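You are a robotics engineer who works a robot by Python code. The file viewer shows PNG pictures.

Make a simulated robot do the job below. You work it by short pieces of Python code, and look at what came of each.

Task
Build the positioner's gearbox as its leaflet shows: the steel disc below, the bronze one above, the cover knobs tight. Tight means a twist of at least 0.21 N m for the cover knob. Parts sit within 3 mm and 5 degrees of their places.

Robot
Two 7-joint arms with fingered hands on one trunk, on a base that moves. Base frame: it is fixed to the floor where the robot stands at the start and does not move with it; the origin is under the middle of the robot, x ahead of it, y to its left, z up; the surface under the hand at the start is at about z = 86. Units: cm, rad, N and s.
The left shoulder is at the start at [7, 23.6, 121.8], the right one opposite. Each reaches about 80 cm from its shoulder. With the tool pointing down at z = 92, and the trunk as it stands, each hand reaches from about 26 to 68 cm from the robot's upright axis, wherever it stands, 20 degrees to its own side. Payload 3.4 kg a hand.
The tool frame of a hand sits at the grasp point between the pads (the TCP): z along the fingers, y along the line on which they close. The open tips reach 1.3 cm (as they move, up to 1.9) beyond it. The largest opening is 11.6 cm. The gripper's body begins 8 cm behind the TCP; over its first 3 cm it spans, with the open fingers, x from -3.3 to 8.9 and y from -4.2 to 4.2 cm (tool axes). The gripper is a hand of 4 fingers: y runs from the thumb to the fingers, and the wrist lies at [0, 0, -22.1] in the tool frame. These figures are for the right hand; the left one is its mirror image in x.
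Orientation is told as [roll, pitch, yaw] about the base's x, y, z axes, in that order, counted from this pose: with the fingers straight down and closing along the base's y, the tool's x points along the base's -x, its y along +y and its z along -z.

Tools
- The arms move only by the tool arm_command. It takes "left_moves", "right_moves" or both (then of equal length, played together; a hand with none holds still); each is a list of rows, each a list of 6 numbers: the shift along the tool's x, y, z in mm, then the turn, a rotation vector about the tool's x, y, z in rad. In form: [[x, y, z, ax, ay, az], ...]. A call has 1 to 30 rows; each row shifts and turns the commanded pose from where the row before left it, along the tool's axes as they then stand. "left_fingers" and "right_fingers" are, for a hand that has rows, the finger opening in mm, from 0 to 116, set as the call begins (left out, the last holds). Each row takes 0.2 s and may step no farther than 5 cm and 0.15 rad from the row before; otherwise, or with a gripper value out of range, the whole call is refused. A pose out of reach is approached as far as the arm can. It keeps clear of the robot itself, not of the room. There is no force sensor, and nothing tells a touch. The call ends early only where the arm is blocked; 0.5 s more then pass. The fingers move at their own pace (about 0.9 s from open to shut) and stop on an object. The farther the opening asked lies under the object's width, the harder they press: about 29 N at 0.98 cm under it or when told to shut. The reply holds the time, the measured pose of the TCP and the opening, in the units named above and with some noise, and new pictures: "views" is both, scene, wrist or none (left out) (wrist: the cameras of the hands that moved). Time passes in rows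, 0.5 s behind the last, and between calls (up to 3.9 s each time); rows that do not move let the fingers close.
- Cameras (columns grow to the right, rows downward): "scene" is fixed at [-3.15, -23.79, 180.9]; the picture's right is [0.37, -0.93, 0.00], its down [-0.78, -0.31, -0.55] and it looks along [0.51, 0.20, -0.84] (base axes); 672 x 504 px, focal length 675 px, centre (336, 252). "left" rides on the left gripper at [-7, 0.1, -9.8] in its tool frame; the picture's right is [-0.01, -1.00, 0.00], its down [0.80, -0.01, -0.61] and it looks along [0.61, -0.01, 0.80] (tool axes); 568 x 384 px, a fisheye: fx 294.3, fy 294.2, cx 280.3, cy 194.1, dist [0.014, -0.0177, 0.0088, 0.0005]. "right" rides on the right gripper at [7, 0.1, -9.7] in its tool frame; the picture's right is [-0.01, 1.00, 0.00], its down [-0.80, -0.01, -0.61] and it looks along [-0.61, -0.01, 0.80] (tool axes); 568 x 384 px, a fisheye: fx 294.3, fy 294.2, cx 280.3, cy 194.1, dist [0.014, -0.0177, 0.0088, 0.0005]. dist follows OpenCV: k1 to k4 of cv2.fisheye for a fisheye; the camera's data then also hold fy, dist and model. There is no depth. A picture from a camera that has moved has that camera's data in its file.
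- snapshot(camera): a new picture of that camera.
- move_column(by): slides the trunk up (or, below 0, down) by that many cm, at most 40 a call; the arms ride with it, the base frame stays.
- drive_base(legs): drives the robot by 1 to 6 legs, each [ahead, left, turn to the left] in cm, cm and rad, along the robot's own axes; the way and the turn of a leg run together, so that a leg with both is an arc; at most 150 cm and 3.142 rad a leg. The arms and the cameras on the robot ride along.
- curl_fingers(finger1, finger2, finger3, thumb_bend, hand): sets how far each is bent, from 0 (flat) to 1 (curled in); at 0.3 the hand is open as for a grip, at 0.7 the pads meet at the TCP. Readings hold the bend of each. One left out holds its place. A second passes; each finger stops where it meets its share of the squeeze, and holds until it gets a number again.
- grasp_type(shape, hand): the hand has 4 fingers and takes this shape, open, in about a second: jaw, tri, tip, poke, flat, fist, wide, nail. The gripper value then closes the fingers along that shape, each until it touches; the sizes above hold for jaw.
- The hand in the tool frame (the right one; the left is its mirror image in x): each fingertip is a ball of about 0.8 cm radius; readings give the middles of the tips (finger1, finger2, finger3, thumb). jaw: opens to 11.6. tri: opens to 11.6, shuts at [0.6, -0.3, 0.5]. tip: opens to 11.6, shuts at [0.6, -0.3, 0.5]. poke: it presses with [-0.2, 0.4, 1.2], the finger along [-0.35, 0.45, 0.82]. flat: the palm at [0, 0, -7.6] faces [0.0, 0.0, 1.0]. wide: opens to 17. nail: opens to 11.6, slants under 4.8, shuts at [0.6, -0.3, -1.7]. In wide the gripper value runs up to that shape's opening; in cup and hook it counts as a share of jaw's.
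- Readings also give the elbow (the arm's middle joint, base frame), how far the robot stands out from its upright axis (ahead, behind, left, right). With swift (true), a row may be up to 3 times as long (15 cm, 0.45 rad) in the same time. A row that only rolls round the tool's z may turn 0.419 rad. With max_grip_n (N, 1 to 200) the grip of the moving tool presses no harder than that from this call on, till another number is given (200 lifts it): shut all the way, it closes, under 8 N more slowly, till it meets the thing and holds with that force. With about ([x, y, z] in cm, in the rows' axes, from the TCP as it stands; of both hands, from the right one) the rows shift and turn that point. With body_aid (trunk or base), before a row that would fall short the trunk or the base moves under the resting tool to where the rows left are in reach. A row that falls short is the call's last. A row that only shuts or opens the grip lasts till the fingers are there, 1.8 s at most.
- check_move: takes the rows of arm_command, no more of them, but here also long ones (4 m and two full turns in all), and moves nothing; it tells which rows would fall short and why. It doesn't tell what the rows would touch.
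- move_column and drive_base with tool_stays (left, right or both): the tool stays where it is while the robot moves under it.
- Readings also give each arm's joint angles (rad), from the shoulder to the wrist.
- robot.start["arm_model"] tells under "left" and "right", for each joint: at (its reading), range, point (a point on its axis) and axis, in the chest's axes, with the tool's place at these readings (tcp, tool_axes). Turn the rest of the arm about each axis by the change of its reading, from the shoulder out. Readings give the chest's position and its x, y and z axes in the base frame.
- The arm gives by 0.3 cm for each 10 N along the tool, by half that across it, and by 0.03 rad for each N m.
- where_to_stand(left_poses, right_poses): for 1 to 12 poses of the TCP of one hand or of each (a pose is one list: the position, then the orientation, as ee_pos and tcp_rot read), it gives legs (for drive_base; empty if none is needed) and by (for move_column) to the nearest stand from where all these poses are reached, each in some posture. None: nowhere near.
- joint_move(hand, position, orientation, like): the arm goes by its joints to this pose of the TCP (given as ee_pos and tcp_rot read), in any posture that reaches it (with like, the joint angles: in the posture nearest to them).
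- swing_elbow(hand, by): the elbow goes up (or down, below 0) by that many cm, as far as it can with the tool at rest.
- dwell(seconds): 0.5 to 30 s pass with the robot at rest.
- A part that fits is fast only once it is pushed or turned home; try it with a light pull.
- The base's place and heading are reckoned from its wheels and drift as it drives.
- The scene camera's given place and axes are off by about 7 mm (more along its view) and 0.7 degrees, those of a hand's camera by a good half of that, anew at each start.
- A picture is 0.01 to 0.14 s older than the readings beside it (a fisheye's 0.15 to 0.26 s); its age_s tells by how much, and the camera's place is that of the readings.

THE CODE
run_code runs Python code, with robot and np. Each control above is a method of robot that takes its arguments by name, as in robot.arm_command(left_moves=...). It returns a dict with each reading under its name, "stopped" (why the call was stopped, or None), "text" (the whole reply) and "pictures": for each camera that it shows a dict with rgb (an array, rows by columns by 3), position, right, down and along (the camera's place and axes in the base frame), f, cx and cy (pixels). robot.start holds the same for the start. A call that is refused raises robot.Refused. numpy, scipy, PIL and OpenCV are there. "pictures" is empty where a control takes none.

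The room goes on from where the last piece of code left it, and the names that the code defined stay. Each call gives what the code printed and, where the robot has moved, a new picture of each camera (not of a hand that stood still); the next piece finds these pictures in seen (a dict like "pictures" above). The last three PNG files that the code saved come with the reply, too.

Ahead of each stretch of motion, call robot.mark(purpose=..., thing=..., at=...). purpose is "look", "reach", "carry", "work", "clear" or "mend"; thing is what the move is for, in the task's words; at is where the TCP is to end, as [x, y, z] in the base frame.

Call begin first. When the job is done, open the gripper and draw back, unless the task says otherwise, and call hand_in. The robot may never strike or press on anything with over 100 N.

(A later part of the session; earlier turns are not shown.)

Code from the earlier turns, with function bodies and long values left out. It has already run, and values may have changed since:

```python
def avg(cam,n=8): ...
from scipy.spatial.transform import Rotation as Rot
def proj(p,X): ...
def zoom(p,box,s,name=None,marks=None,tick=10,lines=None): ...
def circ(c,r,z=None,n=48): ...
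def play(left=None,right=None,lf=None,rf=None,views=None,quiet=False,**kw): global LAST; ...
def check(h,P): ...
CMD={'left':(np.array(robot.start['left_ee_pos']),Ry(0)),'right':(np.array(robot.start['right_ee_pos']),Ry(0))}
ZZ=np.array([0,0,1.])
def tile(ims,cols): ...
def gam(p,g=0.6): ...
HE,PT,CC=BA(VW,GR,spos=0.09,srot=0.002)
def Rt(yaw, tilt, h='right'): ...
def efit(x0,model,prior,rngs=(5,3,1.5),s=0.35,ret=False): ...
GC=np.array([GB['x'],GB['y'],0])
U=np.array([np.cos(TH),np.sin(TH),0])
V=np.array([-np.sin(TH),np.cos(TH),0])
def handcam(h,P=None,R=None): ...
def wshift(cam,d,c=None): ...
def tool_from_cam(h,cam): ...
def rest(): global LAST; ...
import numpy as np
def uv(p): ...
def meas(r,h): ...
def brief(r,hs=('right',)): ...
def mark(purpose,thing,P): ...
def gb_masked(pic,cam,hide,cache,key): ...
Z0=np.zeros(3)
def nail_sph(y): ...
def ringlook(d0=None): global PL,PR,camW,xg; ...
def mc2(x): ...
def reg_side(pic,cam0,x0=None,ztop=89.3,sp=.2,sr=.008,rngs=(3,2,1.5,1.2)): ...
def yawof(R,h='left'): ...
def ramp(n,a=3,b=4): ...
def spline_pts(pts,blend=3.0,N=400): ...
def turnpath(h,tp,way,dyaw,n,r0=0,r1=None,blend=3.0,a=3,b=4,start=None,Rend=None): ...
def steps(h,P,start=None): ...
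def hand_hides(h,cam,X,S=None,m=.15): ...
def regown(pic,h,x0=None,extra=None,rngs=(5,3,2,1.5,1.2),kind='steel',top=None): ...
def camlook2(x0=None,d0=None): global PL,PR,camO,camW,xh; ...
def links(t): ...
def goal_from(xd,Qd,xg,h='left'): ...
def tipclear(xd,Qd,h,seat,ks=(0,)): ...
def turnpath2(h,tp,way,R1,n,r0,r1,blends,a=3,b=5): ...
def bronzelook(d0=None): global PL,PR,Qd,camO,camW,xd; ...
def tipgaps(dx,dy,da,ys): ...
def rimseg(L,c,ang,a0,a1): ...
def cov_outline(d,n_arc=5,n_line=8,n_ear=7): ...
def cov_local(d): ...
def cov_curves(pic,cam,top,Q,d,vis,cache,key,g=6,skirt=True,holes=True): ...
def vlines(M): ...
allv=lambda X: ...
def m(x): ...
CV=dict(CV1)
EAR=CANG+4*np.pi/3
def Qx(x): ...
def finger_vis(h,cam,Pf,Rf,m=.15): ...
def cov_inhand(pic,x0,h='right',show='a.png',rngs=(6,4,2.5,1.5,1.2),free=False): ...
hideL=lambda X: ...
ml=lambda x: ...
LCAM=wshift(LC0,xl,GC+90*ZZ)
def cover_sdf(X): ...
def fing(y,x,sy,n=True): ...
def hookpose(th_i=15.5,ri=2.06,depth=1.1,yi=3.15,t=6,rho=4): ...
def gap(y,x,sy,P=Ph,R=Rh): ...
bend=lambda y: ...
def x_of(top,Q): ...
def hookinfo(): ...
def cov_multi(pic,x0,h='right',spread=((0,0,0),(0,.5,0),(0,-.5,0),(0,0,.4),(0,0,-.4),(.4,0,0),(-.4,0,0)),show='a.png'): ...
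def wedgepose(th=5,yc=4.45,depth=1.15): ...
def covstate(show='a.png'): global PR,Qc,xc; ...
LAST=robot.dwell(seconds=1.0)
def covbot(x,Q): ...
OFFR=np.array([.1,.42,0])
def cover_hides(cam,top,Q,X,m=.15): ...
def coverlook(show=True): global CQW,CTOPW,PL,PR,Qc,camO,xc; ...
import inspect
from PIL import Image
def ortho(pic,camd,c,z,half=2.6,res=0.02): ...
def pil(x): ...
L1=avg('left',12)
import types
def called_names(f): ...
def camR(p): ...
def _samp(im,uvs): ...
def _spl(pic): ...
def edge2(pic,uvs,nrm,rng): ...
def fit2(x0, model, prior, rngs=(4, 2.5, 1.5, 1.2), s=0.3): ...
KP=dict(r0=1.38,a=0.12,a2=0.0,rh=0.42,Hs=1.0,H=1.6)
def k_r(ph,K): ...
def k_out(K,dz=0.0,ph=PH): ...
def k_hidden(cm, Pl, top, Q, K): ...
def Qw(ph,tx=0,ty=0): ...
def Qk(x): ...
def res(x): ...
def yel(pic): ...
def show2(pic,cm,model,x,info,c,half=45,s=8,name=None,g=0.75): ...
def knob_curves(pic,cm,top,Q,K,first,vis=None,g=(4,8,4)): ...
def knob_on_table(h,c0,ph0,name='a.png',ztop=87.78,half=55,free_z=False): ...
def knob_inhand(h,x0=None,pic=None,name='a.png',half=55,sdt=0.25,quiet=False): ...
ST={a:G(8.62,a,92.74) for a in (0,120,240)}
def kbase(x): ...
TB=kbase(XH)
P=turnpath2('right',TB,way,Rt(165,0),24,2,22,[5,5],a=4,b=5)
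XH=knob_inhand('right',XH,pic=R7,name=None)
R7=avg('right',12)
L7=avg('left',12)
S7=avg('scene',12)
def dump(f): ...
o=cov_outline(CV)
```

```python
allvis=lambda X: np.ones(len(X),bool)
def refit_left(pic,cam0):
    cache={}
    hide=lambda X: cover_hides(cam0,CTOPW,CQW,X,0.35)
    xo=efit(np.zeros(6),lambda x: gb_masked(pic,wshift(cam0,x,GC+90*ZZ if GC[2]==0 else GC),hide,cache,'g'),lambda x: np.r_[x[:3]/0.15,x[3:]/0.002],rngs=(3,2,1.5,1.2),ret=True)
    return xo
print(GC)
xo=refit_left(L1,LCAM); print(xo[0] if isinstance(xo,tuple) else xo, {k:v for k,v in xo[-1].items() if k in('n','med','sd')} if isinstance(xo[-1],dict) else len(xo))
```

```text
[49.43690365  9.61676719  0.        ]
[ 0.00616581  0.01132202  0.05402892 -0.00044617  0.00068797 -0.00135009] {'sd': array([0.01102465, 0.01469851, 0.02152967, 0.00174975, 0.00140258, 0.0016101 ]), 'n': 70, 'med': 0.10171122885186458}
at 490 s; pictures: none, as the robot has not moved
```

```python
CG=GC+90*ZZ
LC1=wshift(LCAM,xo[0],CG)
cache={}
topf=lambda y: CTOPW+y[:3]
Qf=lambda y: Rot.from_rotvec(y[3:6]).as_matrix()@CQW
y,inf=efit(np.zeros(6),lambda y: cov_curves(L1,LC1,topf(y),Qf(y),CV,allvis,cache,'c',g=5,holes=False),lambda y:y/np.array([0.15,0.15,0.1,0.004,0.004,0.01]),rngs=(3,2,1.5,1.2),ret=True)
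print(np.round(y,3),inf)
CT1,CQ1=topf(y),Qf(y); print('cover',uv(CT1)-uv(GC),CT1[2],'yaw',np.degrees(np.arctan2(CQ1[:,0]@V,CQ1[:,0]@U)))
# right camera against cover + fixed gearbox
def knob_hides(cm,top,Q,X,m=0.25):
    c=Q.T@(cm['position']-top); Xl=(X-top)@Q; hid=np.zeros(len(X),bool)
    for z in (0,-0.6,-1.2):
        t=(z-c[2])/(Xl[:,2]-c[2]); Y=c+t[:,None]*(Xl-c)
        hid|=(t>0)&(t<1.0)&(np.hypot(Y[:,0],Y[:,1])<1.5+m)
    return hid
def cam_vs_cover(h,pic,xk=None,knobs=(),name=None):
    Pm,Rm=meas(LAST,h); cm0=handcam(h,Pm,Rm)
    fv=finger_vis(h,cm0,Pm,Rm,0.25)
    def vis(X):
        X=np.asarray(X); v=fv(X)
        if xk is not None: v=v&~knob_hides(cm0,Pm+Rm@xk[:3],Rm@Qk(xk),X)
        for k in knobs: v=v&~knob_hides(cm0,k,np.eye(3),X)
        return v
    hide=lambda X: ~vis(X)|cover_hides(cm0,CT1,CQ1,X,0.35)
    cache={}
    def model(x):
        cm=wshift(cm0,x,Pm)
        return gb_masked(pic,cm,hide,cache,'g')+cov_curves(pic,cm,CT1,CQ1,CV,vis,cache,'c',g=5,holes=False)
    x,inf=efit(np.zeros(6),model,lambda x: np.r_[x[:3]/0.2,x[3:]/0.004],rngs=(5,3,2,1.5,1.2),ret=True)
    cm=wshift(cm0,x,Pm)
    if name: zoom(pic,(130,0,440,290),3,name,lines=vlines(model(x)))
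    print('cam shift',np.round(x[:3],3),np.round(np.degrees(x[3:]),2),inf['n'],round(inf['med'],2),np.round(inf['sd'][:3],3))
    return cm
RC7=cam_vs_cover('right',R7,XH,name='a.png')
Pf,Rf=tool_from_cam('right',RC7)
XH=knob_inhand('right',XH,pic=R7,name=None)
print('knob base vs stud',np.round(Pf+Rf@kbase(XH)-ST[0],3),'axis',np.round(np.degrees((Rf@Qk(XH))[:2,2]),2))
zoom(R7,(262,62,294,94),28,'b.png',lines=[proj(RC7,circ(ST[0],0.27,92.74)),proj(RC7,circ(ST[0],0.35,92.66)),proj(RC7,circ(CT1+8.62*CQ1[:,0],0.447,CT1[2]))],tick=2)
```

```text
,
       [47.92211682, 19.13958679, 91.44759203],
       [47.69312286, 19.0200209 , 91.44720983],
       [47.49866765, 18.84995788, 91.44686485]]), 'rgb', 0, array([5.e+00, 5.e+00, 5.e+00, 5.e+00, 5.e+00, 1.e+09, 1.e+09])), ({'position': array([ 58.56,  32.71, 110.72]), 'right': array([ 0.9302, -0.367 ,  0.0041]), 'down': array([-0.2945, -0.7397,  0.6051]), 'along': array([-0.2191, -0.5641, -0.7961]), 'f': 294.3, 'cx': 280.3, 'cy': 194.1, 'fy': 294.2, 'dist': array([ 0.014 , -0.0177,  0.0088,  0.0005]), 'model': 'fisheye', 'age_s': 0.194, 'rgb': array([[[0, 1, 0],
        [0, 0, 0],
        [0, 0, 0],
        ...,
        [0, 0, 0],
        [0, 0, 0],
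        [0, 0, 0]],

       [[0, 0, 0],
        [0, 0, 0],
        [0, 0, 0],
        ...,
        [0, 0, 0],
        [0, 0, 0],
        [0, 1, 1]],

       [[0, 0, 0],
        [1, 1, 1],
        [0, 0, 0],
        ...,
        [0, 0, 0],
        [0, 0, 0],
        [0, 0, 1]],

       ...,

       [[0, 0, 0],
        [0, 1, 0],
        [0, 0, 0],
        ...,
        [0, 0, 0],
        [0, 0, 0],
        [0, 0, 0]],

       [[0, 0, 0],
        [0, 0, 0],
        [0, 0, 0],
        ...,
        [0, 0, 0],
        [0, 0, 0],
        [0, 0, 0]],

       [[0, 1, 1],
        [1, 0, 0],
        [1, 0, 1],
        ...,
        [1, 0, 0],
        [1, 1, 0],
        [1, 1, 0]]], shape=(384, 568, 3), dtype=uint8), 'rgbf': array([[[0.33333334, 0.75      , 0.41666666],
        [0.16666667, 0.25      , 0.16666667],
        [0.25      , 0.16666667, 0.33333334],
        ...,
        [0.41666666, 0.25      , 0.41666666],
        [0.25      , 0.16666667, 0.41666666],
        [0.16666667, 0.25      , 0.41666666]],

       [[0.25      , 0.25      , 0.08333334],
        [0.41666666, 0.16666667, 0.33333334],
        [0.33333334, 0.16666667, 0.25      ],
        ...,
        [0.33333334, 0.16666667, 0.33333334],
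        [0.08333334, 0.16666667, 0.25      ],
        [0.33333334, 0.5       , 0.5       ]],

       [[0.33333334, 0.41666666, 0.25      ],
        [0.75      , 0.5833333 , 0.5833333 ],
        [0.25      , 0.25      , 0.41666666],
        ...,
        [0.33333334, 0.33333334, 0.25      ],
        [0.08333334, 0.16666667, 0.25      ],
        [0.33333334, 0.41666666, 0.5       ]],

       ...,

       [[0.41666666, 0.25      , 0.16666667],
        [0.41666666, 0.5       , 0.25      ],
        [0.        , 0.08333334, 0.25      ],
        ...,
        [0.41666666, 0.33333334, 0.41666666],
        [0.33333334, 0.33333334, 0.33333334],
        [0.16666667, 0.25      , 0.08333334]],

       [[0.33333334, 0.41666666, 0.25      ],
        [0.25      , 0.25      , 0.16666667],
        [0.25      , 0.16666667, 0.33333334],
        ...,
        [0.08333334, 0.08333334, 0.25      ],
        [0.25      , 0.08333334, 0.        ],
        [0.41666666, 0.25      , 0.08333334]],

       [[0.33333334, 0.6666667 , 0.5833333 ],
        [0.5       , 0.33333334, 0.33333334],
        [0.5833333 , 0.41666666, 0.75      ],
        ...,
        [0.5833333 , 0.41666666, 0.25      ],
        [0.5833333 , 0.5       , 0.33333334],
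        [0.75      , 0.8333333 , 0.33333334]]], shape=(384, 568, 3), dtype=float32), 'std': np.float32(5.5828896)}, {'position': array([ 58.75601859,  32.23072971, 110.55188353]), 'right': array([ 0.92623337, -0.37678121,  0.01129871]), 'down': array([-0.30398965, -0.72889609,  0.6134336 ]), 'along': array([-0.22289467, -0.57161736, -0.78966547]), 'f': 294.3, 'fy': 294.2, 'cx': 280.3, 'cy': 194.1, 'dist': array([ 0.014 , -0.0177,  0.0088,  0.0005]), 'model': 'fisheye'}, array([[56.40836301,  6.61293156, 88.4604042 ],
       [56.63920006,  7.23593414, 88.46093922],
       [56.81486049,  7.87668484, 88.46139602],
       [56.93400744,  8.53030714, 88.46177113],
       [56.99573412,  9.19182659, 88.46206169],
       [56.99957076,  9.85620863, 88.46226549],
       [56.94548815, 10.5183969 , 88.46238098],
       [56.83389789, 11.17335175, 88.46240728],
       [56.66564926, 11.81608859, 88.46234419],
       [56.44202273, 12.4417158 , 88.4621922 ],
       [56.16472022, 13.04547197, 88.46195245],
       [55.83585219, 13.62276216, 88.46162677],
       [55.45792152, 14.16919284, 88.46121764],
       [55.03380448, 14.68060534, 88.46072818],
       [54.56672886, 15.15310751, 88.46016211],
       [54.06024939, 15.58310331, 88.45952373],
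       [53.51822069, 15.96732023, 88.45881791],
       [52.94476792, 16.30283413, 88.45805002],
       [52.3442554 , 16.58709156, 88.4572259 ],
       [51.7212534 , 16.81792914, 88.45635183],
       [51.08050333, 16.99359006, 88.45543445],
       [50.42688169, 17.11273744, 88.45448075],
       [49.76536294, 17.17446448, 88.45349798],
       [49.10098164, 17.17830142, 88.45249363],
       [48.43879412, 17.12421905, 88.45147534],
       [47.78384003, 17.01262897, 88.45045086],
       [47.14110398, 16.84438044, 88.44942799],
       [46.51547756, 16.62075394, 88.4484145 ],
       [45.91172218, 16.34345141, 88.44741812],
       [45.33443277, 16.01458327, 88.44644643],
       [44.78800286, 15.63665243, 88.44550682],
       [44.27659112, 15.21253515, 88.44460644],
       [43.80408968, 14.74545924, 88.44375215],
       [43.37409458, 14.2389794 , 88.44295045],
       [42.98987833, 13.69695028, 88.44220743],
       [42.65436505, 13.12349703, 88.44152876],
       [42.37010821, 12.52298398, 88.4409196 ],
       [42.13927116, 11.89998139, 88.44038458],
       [41.96361073, 11.25923069, 88.43992778],
       [41.84446378, 10.60560839, 88.43955267],
       [41.7827371 ,  9.94408894, 88.43926211],
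       [41.77890046,  9.27970691, 88.43905831],
       [41.83298307,  8.61751863, 88.43894282],
       [41.94457333,  7.96256378, 88.43891652],
       [42.11282196,  7.31982694, 88.4389796 ],
       [42.3364485 ,  6.69419973, 88.4391316 ],
       [42.613751  ,  6.09044356, 88.43937135],
       [42.94261903,  5.51315337, 88.43969703],
       [43.3205497 ,  4.96672269, 88.44010616],
       [43.74466674,  4.45531019, 88.44059562],
       [44.21174236,  3.98280802, 88.44116169],
       [44.71822183,  3.55281222, 88.44180007],
       [45.26025053,  3.1685953 , 88.44250589],
       [45.8337033 ,  2.8330814 , 88.44327378],
       [46.43421582,  2.54882397, 88.4440979 ],
       [47.05721782,  2.31798639, 88.44497197],
       [47.69796789,  2.14232547, 88.44588935],
       [48.35158953,  2.02317809, 88.44684305],
       [49.01310828,  1.96145105, 88.44782582],
       [49.67748958,  1.95761411, 88.44883017],
       [50.3396771 ,  2.01169648, 88.44984846],
       [50.99463119,  2.12328657, 88.45087294],
       [51.63736724,  2.29153509, 88.45189581],
       [52.26299366,  2.51516159, 88.4529093 ],
       [52.86674904,  2.79246413, 88.45390567],
       [53.44403845,  3.12133226, 88.45487737],
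       [53.99046836,  3.4992631 , 88.45581698],
       [54.5018801 ,  3.92338038, 88.45671735],
       [54.97438154,  4.3904563 , 88.45757165],
       [55.40437664,  4.89693613, 88.45837335],
       [55.78859289,  5.43896525, 88.45911637],
       [56.12410617,  6.01241851, 88.45979504]]), 'rgb', 0, array([1.e+09, 1.e+09, 1.e+09, 1.e+09, 1.e+09, 5.e+00, 5.e+00, 5.e+00, 5.e+00, 5.e+00, 5.e+00, 5.e+00, 5.e+00, 5.e+00, 5.e+00, 5.e+00, 5.e+00, 5.e+00, 5.e+00,
       5.e+00, 5.e+00, 5.e+00, 5.e+00, 5.e+00, 5.e+00, 1.e+09, 1.e+09, 1.e+09, 1.e+09, 1.e+09, 1.e+09, 1.e+09, 1.e+09, 1.e+09, 1.e+09, 1.e+09, 1.e+09, 1.e+09,
       1.e+09, 1.e+09, 1.e+09, 1.e+09, 1.e+09, 1.e+09, 1.e+09, 1.e+09, 1.e+09, 1.e+09, 1.e+09, 1.e+09, 1.e+09, 1.e+09, 1.e+09, 1.e+09, 1.e+09, 1.e+09, 1.e+09,
       1.e+09, 1.e+09, 1.e+09, 1.e+09, 1.e+09, 1.e+09, 1.e+09, 1.e+09, 1.e+09, 1.e+09, 1.e+09, 1.e+09, 1.e+09, 1.e+09, 1.e+09]))]}
cover [-0.02991347 -0.06669658] 92.2269518724176 yaw -0.07557478183372411
cam shift [-0.108 -0.025  0.067] [-0.18  0.37  0.16] 66 0.2 [0.033 0.036 0.019]
right knob top in tool [ 1.895  0.173 -0.23 ] tilt [1.3 0.1] phase 2.8 base [1.9  0.14 1.37] sd [0.005 0.002 0.01 ] [0.27 0.18 0.19] 144 0.23
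knob base vs stud [-0.089  0.024  5.707] axis [-0.43 -0.91]
at 490 s; pictures: a.png, b.png
```

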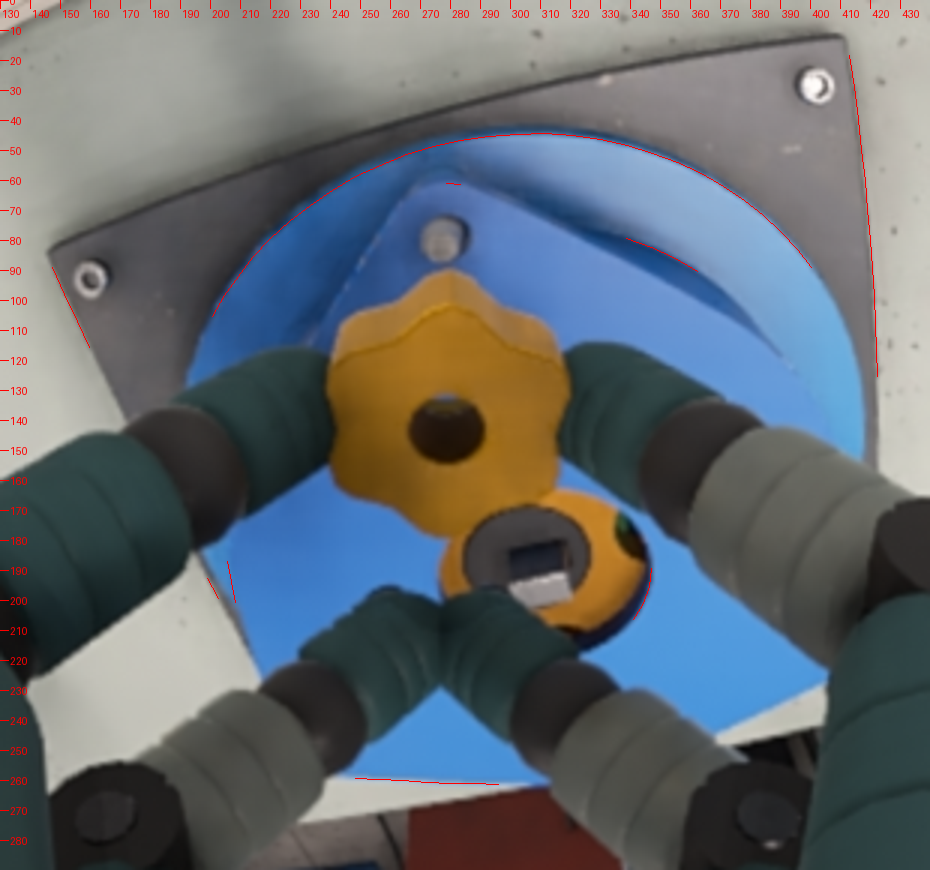

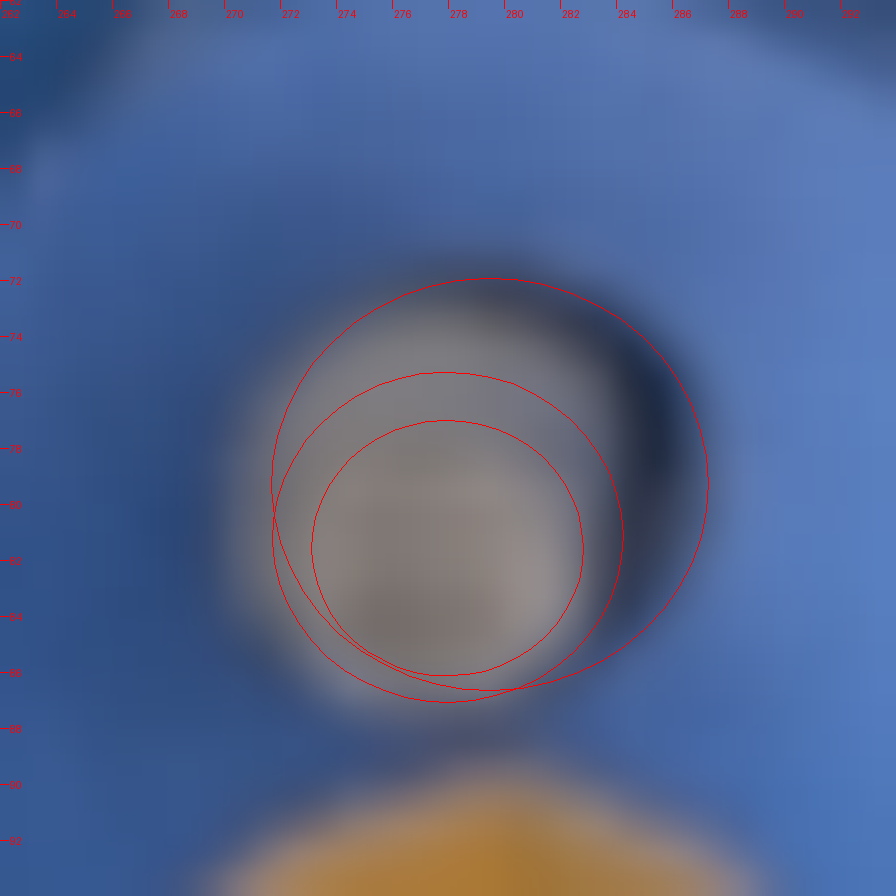

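```python
SC={0:ST[0]+np.array([0.015,0.052,0])}
def shift_path(h,d,n,a=2,b=3):
    p0,R0_=CMD[h]
    return turnpath2(h,Z0,[p0+np.array(d)],R0_,n,0,n,[],a=a,b=b)
P=shift_path('right',[0.10,0.03,-5.4],7,2,4)
r=play(right=P+[P[-1]])
R8=avg('right',12); L8=avg('left',12); S8=avg('scene',12)
XH=knob_inhand('right',XH,pic=R8,name=None)
RC8=cam_vs_cover('right',R8,XH,name='a.png')
Pf,Rf=tool_from_cam('right',RC8)
print('knob base vs stud',np.round(Pf+Rf@kbase(XH)-SC[0],3),'axis',np.round(np.degrees((Rf@Qk(XH))[:2,2]),2))
zoom(L8,(330,250,400,320),12,'b.png',tick=5)
zoom(S8,(275,175,325,225),16,'c.png',tick=5)
```

```text
right t=491.6 pos [56.02  7.63 94.33] err [ 0.06  0.51 -0.01] [ 0.08  0.01 -0.04] w 1.36 stopped None
   tips [[1.91, 1.98, 0.37], [-1.91, 0.57, 0.38], [-1.89, -0.5, 0.33], [1.99, -1.72, 0.5]] q [1.319, 0.44, -1.485, 1.855, 1.356, -1.635, -2.747]
right knob top in tool [ 1.917  0.071 -0.238] tilt [-0.7  0.2] phase 2.8 base [1.92 0.09 1.36] sd [0.004 0.002 0.009] [0.23 0.17 0.17] 148 0.16
cam shift [-0.077  0.015  0.326] [-0.14  0.02  0.14] 64 0.19 [0.014 0.019 0.022]
knob base vs stud [0.004 0.063 0.554] axis [0.33 0.72]
at 492 s; pictures: scene, right, a.png, b.png, c.png
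```

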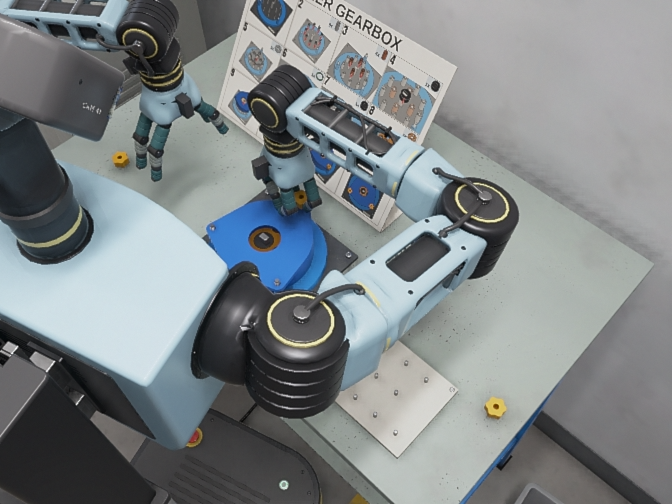

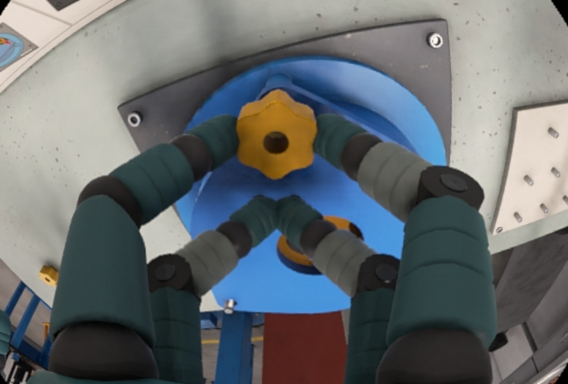

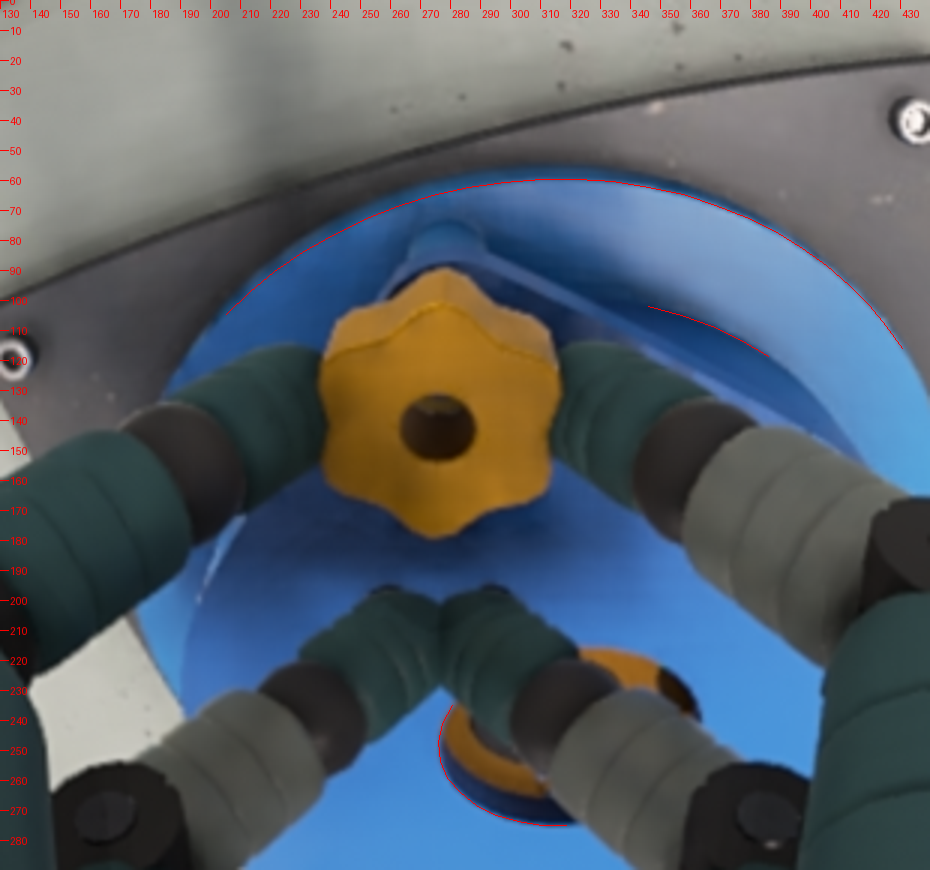

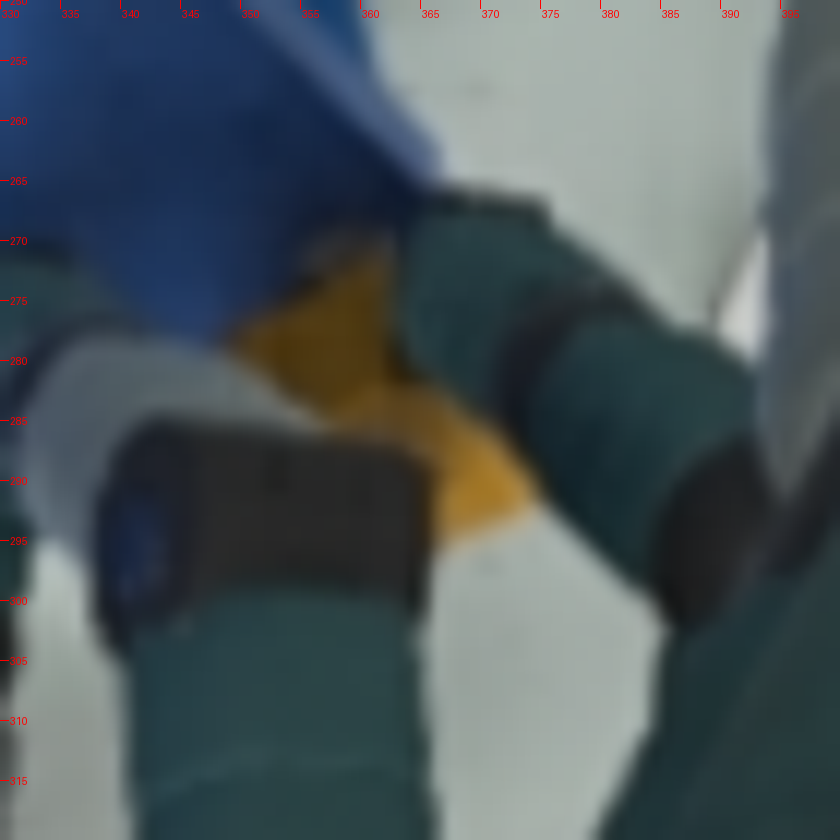

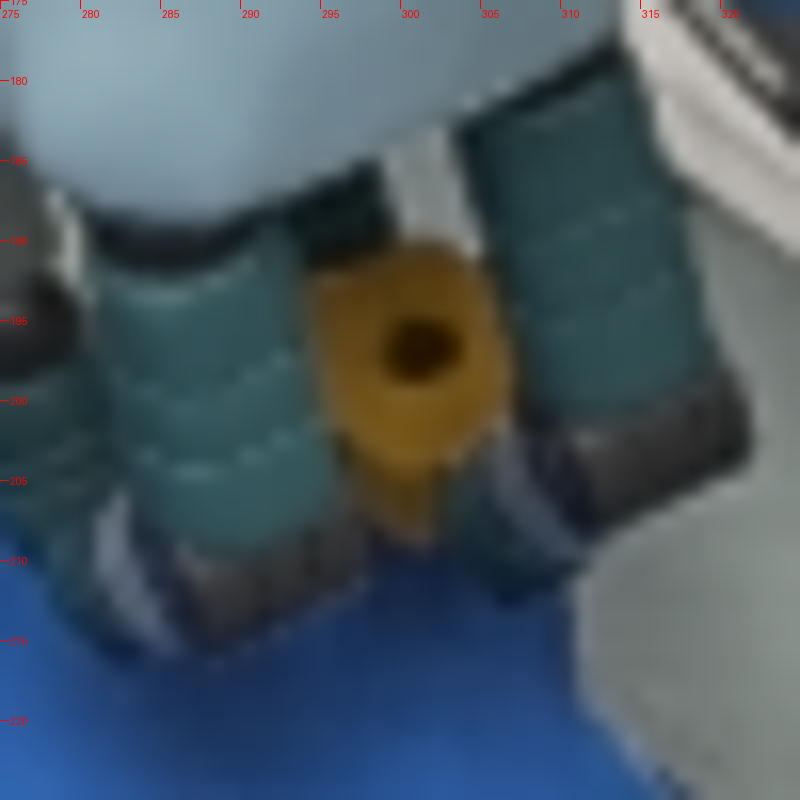

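```python
rest(); brief(LAST,['right'])
R8=avg('right',12); L8=avg('left',16); S8=avg('scene',16)
XH=knob_inhand('right',XH,pic=R8,name=None)
RC8=cam_vs_cover('right',R8,XH)
Pf,Rf=tool_from_cam('right',RC8)
print('knob base vs stud',np.round(Pf+Rf@kbase(XH)-SC[0],3),'axis',np.round(np.degrees((Rf@Qk(XH))[:2,2]),2))
def dark_centre(pic,c,rad=3.5):
    f=pic['rgbf'][...,0].astype(float); c=np.array(c,float)
    for _ in range(4):
        yy,xx=np.mgrid[int(c[1])-6:int(c[1])+7,int(c[0])-6:int(c[0])+7]
        d=np.hypot(xx-c[0],(yy-c[1])*1.15); ring=np.median(f[yy,xx][(d>rad)&(d<rad+1.2)])
        w=np.clip(ring-f[yy,xx],0,None)*(d<=rad); c=np.array([(w*xx).sum(),(w*yy).sum()])/w.sum()
    return c
c7=dark_centre(S7,(300.4,175.6)); c8=dark_centre(S8,(301.4,196.7))
P7,Rr7=tool_from_cam('right',RC7)
print('scene hole',c7,c8,' predicted',proj(CC[0],P7+Rr7@np.array([1.895,0.173,-0.23])),proj(CC[0],Pf+Rf@XH[:3]),' stud top',proj(CC[0],SC[0]), 'cover hole',proj(CC[0],CT1))
top=Pf+Rf@XH[:3]; Q=Rf@Qk(XH)
ln=[proj(LC1,top+k_out(KP)[0]@Q.T),proj(LC1,top+k_out(KP,1.19)[0]@Q.T),proj(LC1,circ(SC[0],0.35,92.74)),proj(LC1,circ(SC[0],0.35,CT1[2]))]
a=zoom(gam(L8,0.6),(340,258,385,303),14,lines=ln,tick=5); b=zoom(gam(L8,0.6),(340,258,385,303),14,tick=5); c=zoom(gam(L7,0.6),(340,258,385,303),14,tick=5,lines=ln[2:])
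tile([a,b,c],3).save('a.png')
a=zoom(S7,(292,194,314,216),30,tick=2,lines=[proj(CC[0],circ(SC[0],0.35,92.74)),proj(CC[0],circ(CT1+8.62*CQ1[:,0],1.09,CT1[2]))]); a.save('b.png')
```

```text
right t=492.1 pos [56.02  7.65 94.32] err [ 0.06  0.53 -0.02] [ 0.08  0.01 -0.04] w 1.36 stopped None
   tips [[1.91, 1.98, 0.37], [-1.91, 0.57, 0.38], [-1.89, -0.5, 0.33], [1.99, -1.72, 0.5]] q [1.319, 0.44, -1.485, 1.854, 1.354, -1.635, -2.747]
right knob top in tool [ 1.908  0.074 -0.261] tilt [-0.7  2. ] phase 3.0 base [1.96 0.09 1.34] sd [0.005 0.002 0.01 ] [0.24 0.18 0.19] 149 0.24
cam shift [-0.113  0.049  0.186] [-0.16  0.04  0.24] 61 0.19 [0.015 0.018 0.022]
knob base vs stud [0.001 0.091 0.429] axis [-1.09  1.86]
scene hole [299.8642573  175.14258843] [300.68372653 196.14478691]  predicted [300.23615003 175.46861444] [301.01298647 196.09376151]  stud top [302.5311314 203.9607493] cover hole [264.40534311 238.06506814]
at 492 s; pictures: scene, a.png, b.png
```

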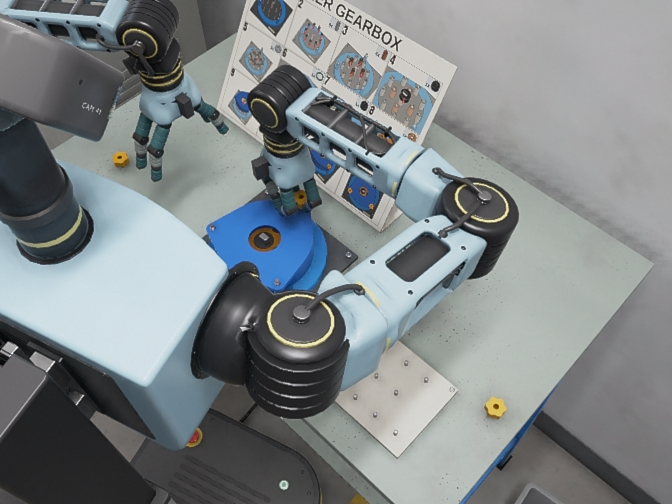

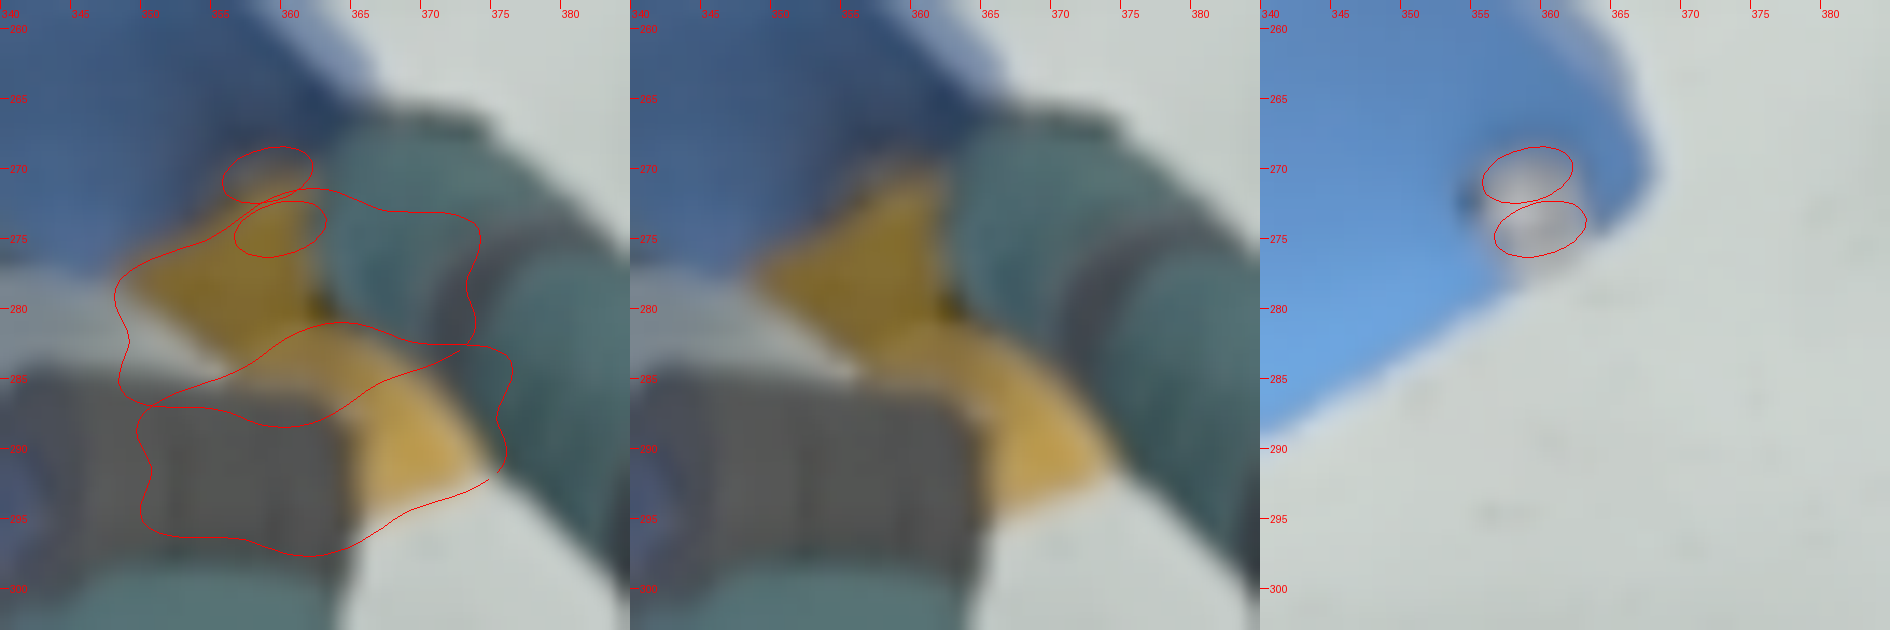

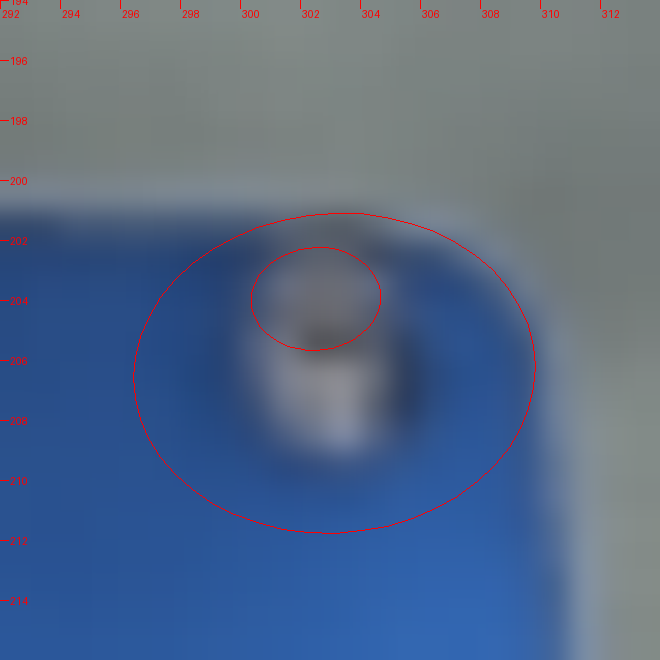

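```python
def klook(h,a,name='a.png',knobs=(),left=True):
    global XH
    pic=avg(h,12)
    XH=knob_inhand(h,XH,pic=pic,name=None)
    cm=cam_vs_cover(h,pic,XH,knobs=knobs)
    Pf,Rf=tool_from_cam(h,cm); Pm,Rm=meas(LAST,h)
    top=Pf+Rf@XH[:3]; Q=Rf@Qk(XH)
    print('knob base vs stud xy',np.round((Pf+Rf@kbase(XH)-SC[a])[:2],3),'top z cam %.2f read %.2f'%(top[2],(Pm+Rm@XH[:3])[2]),'axis',np.round(np.degrees(Q[:2,2]),2),
          'hand yaw cmd %.2f read %.2f cam %.2f'%(yawof(CMD[h][1],h),yawof(Rm,h),yawof(Rf,h)),'knob yaw %.1f'%np.degrees(np.arctan2(Q[:,0]@V,Q[:,0]@U)))
    if name: zoom(gam(pic,0.75),(200,60,360,220),5,name)
    return pic,cm
P=shift_path('right',[0.0,-0.04,-0.4],2,1,1)
r=play(right=P+[P[-1]]*2)
R9,RC9=klook('right',0)
L9=avg('left',16); S9=avg('scene',16)
print(dark_centre(S9,(301,197.5)),c8)
tile([zoom(gam(p,0.6),(340,258,385,303),14,tick=5) for p in (L8,L9)],2).save('b.png')
```

```text
right t=493.0 pos [55.93  7.51 94.18] err [-0.03  0.43  0.24] [ 0.09 -0.07  0.02] w 1.35 stopped None
   tips [[1.91, 1.98, 0.37], [-1.91, 0.57, 0.38], [-1.89, -0.5, 0.33], [1.99, -1.72, 0.5]] q [1.314, 0.443, -1.489, 1.855, 1.347, -1.628, -2.751]
right knob top in tool [ 1.992  0.081 -0.301] tilt [-0.7  0. ] phase 5.1 base [1.99 0.1  1.3 ] sd [0.004 0.002 0.009] [0.24 0.17 0.18] 150 0.19
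cam shift [0.006 0.057 0.02 ] [-0.04  0.19 -0.04] 57 0.14 [0.015 0.023 0.022]
knob base vs stud xy [ 0.043 -0.066] top z cam 94.50 read 94.48 axis [0.52 0.52] hand yaw cmd 165.00 read 165.02 cam 164.98 knob yaw -20.1
[301.87246033 197.04716002] [300.68372653 196.14478691]
at 493 s; pictures: scene, a.png, b.png
```

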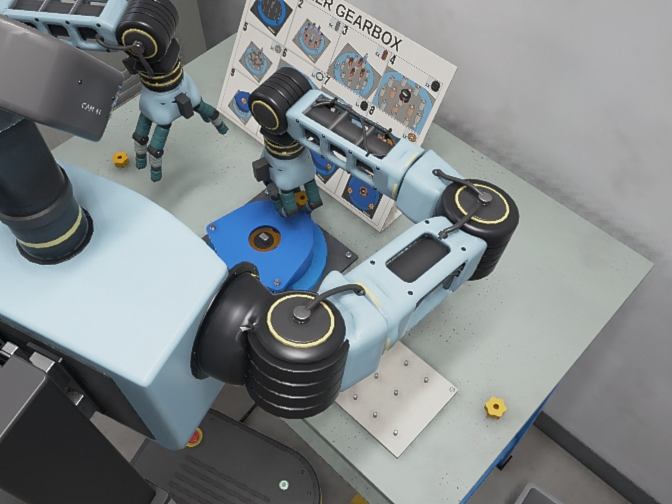

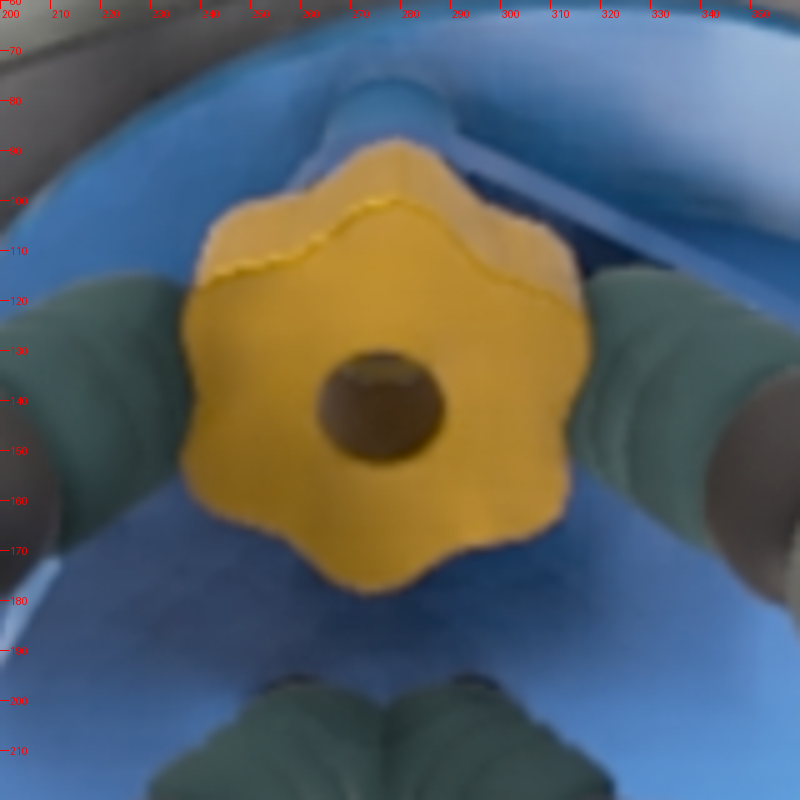

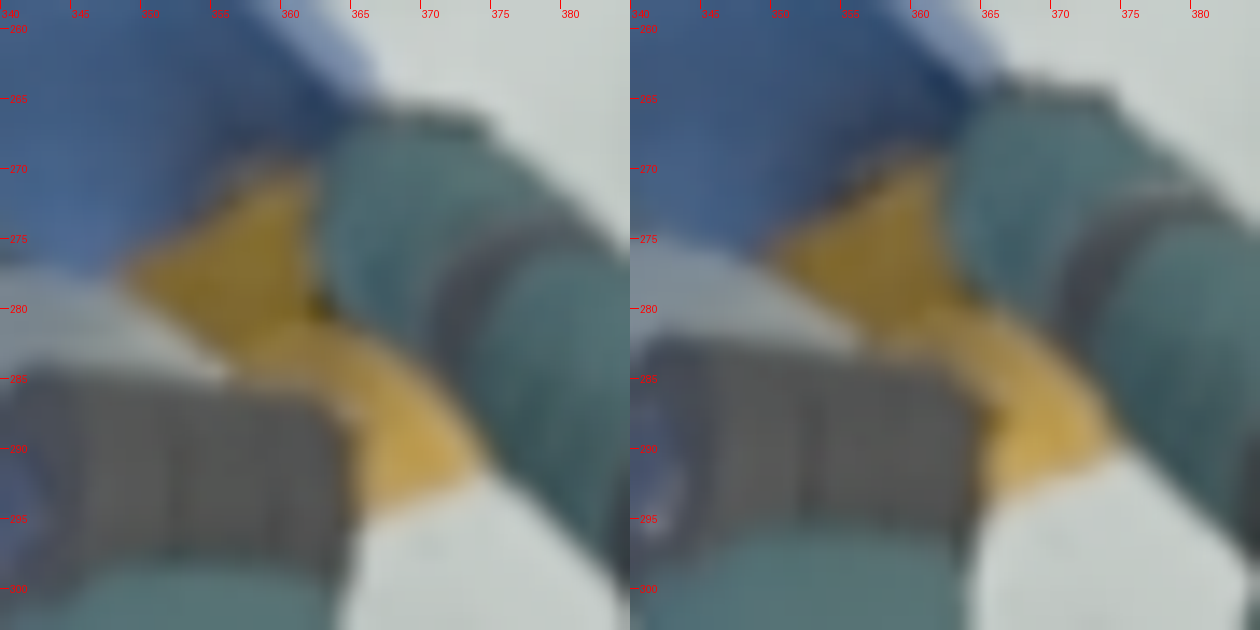

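```python
def twist(h,tp,deg,dz=0.0,rmax=0.147,ramp=(0.45,0.8),tail=(0.75,0.4),dxy=(0,0)):
    p0,R0_=CMD[h]; c=p0+R0_@np.array(tp); tot=abs(np.radians(deg))
    nfull=max(0,int(np.ceil(tot/rmax-sum(ramp)-sum(tail))))
    w=np.array(list(ramp)+[1.0]*nfull+list(tail)); s=np.cumsum(w)/w.sum()
    out=[]
    for f in s:
        Q=Rot.from_rotvec([0,0,np.radians(deg)*f]).as_matrix()
        out.append((c+Q@(p0-c)+f*np.array([dxy[0],dxy[1],dz]),Q@R0_))
    return out
AX=np.array([1.95,0.09,0])
P=twist('right',AX,-120,-0.05)
print(len(P),steps('right',P))
mark('work','cover knob',P[-1][0]+OFFR)
r=play(right=P+[P[-1]])
R10,RC10=klook('right',0)
L10=avg('left',16)
tile([zoom(gam(p,0.6),(335,253,390,308),12,tick=5) for p in (L9,L10)],2).save('b.png')
```

```text
16 (np.float64(0.2836889852885886), np.float64(0.14544410433286106))
right t=496.8 pos [59.2   6.96 94.12] err [-0.08  0.49  0.23] [ 0.17 -0.11  0.5 ] w 1.35 stopped None
   tips [[1.91, 1.98, 0.37], [-1.91, 0.57, 0.38], [-1.89, -0.5, 0.33], [1.78, -1.81, 0.51]] q [1.227, 0.4, -1.361, 1.724, 1.271, -1.709, -0.787]
right knob top in tool [ 1.956  0.041 -0.211] tilt [-0.3  0.4] phase 4.1 base [1.97 0.05 1.39] sd [0.004 0.002 0.008] [0.22 0.15 0.15] 151 0.13
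cam shift [0.015 0.058 0.1  ] [-0.1  -0.18  0.1 ] 38 0.09 [0.01  0.013 0.014]
knob base vs stud xy [-0.008 -0.032] top z cam 94.42 read 94.33 axis [ 0.14 -0.19] hand yaw cmd 45.00 read 45.50 cam 45.61 knob yaw -138.5
at 497 s; pictures: scene, right, a.png, b.png
```

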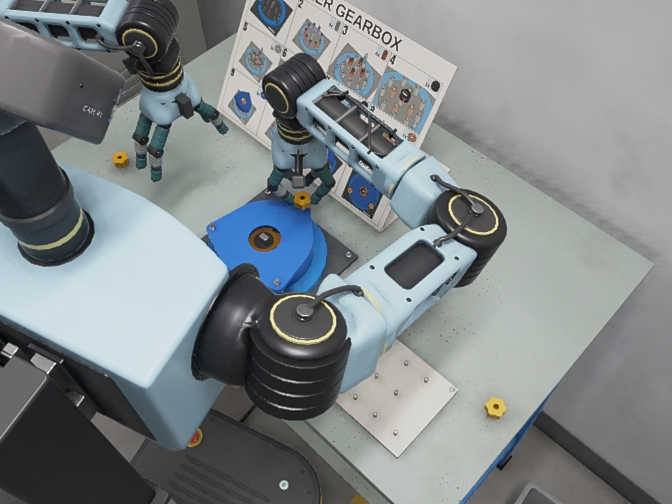

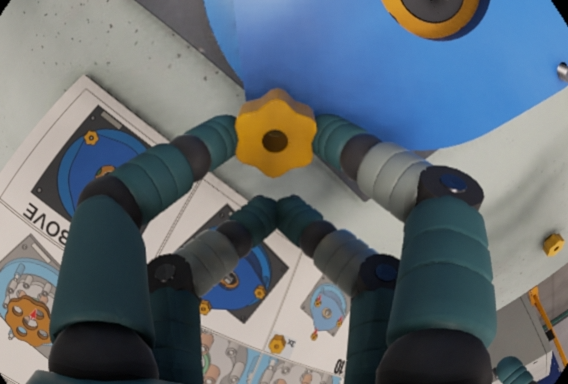

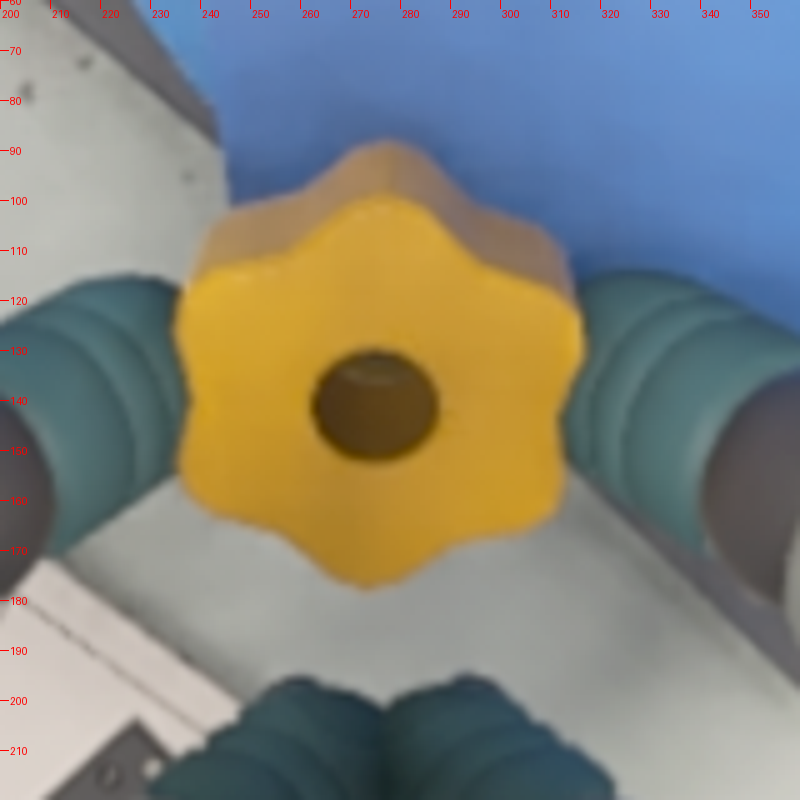

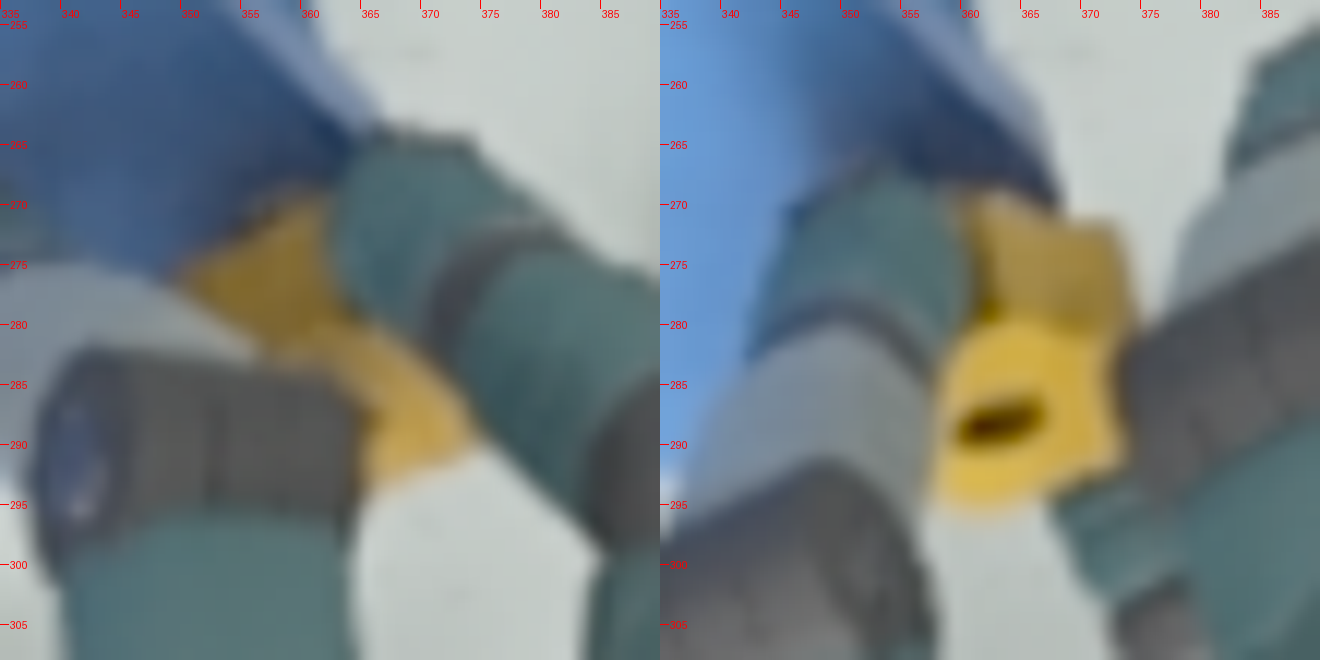

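```python
S10=avg('scene',16)
P=twist('right',np.array([1.94,0.07,0]),-195,-0.10)
print(len(P),steps('right',P)); print(check('right',P))
r=play(right=P+[P[-1]])
R11,RC11=klook('right',0)
L11=avg('left',16); S11=avg('scene',16)
tile([zoom(gam(p,0.6),(335,253,390,308),12,tick=5) for p in (L10,L11)],2).save('b.png')
```

```text
25 (np.float64(0.2821287522642802), np.float64(0.14544410433286145))
every row is in reach
right fingertips at the last pose, as now bent (base frame): [[57.9, 5.0, 93.6], [53.9, 5.8, 93.6], [53.8, 6.9, 93.6], [57.3, 8.7, 93.5]]
right t=502.4 pos [55.52  6.1  93.89] err [0.   0.48 0.1 ] [-0.31 -0.27  0.47] w 1.38 stopped None
   tips [[1.9, 2.05, 0.54], [-1.91, 0.57, 0.38], [-1.89, -0.5, 0.33], [1.81, -1.71, 0.43]] q [1.082, 0.452, -1.253, 1.902, 1.182, -1.812, 2.681]
right knob top in tool [ 1.949  0.118 -0.274] tilt [0.6 3.5] phase 4.3 base [2.05 0.1  1.32] sd [0.005 0.002 0.01 ] [0.28 0.2  0.22] 143 0.28
cam shift [-0.12   0.096  0.197] [-0.16  0.15 -0.1 ] 63 0.11 [0.008 0.023 0.017]
knob base vs stud xy [0.048 0.025] top z cam 94.36 read 94.17 axis [-3.56 -0.58] hand yaw cmd -150.00 read -149.53 cam -149.63 knob yaw 26.0
at 502 s; pictures: scene, right, a.png, b.png
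```

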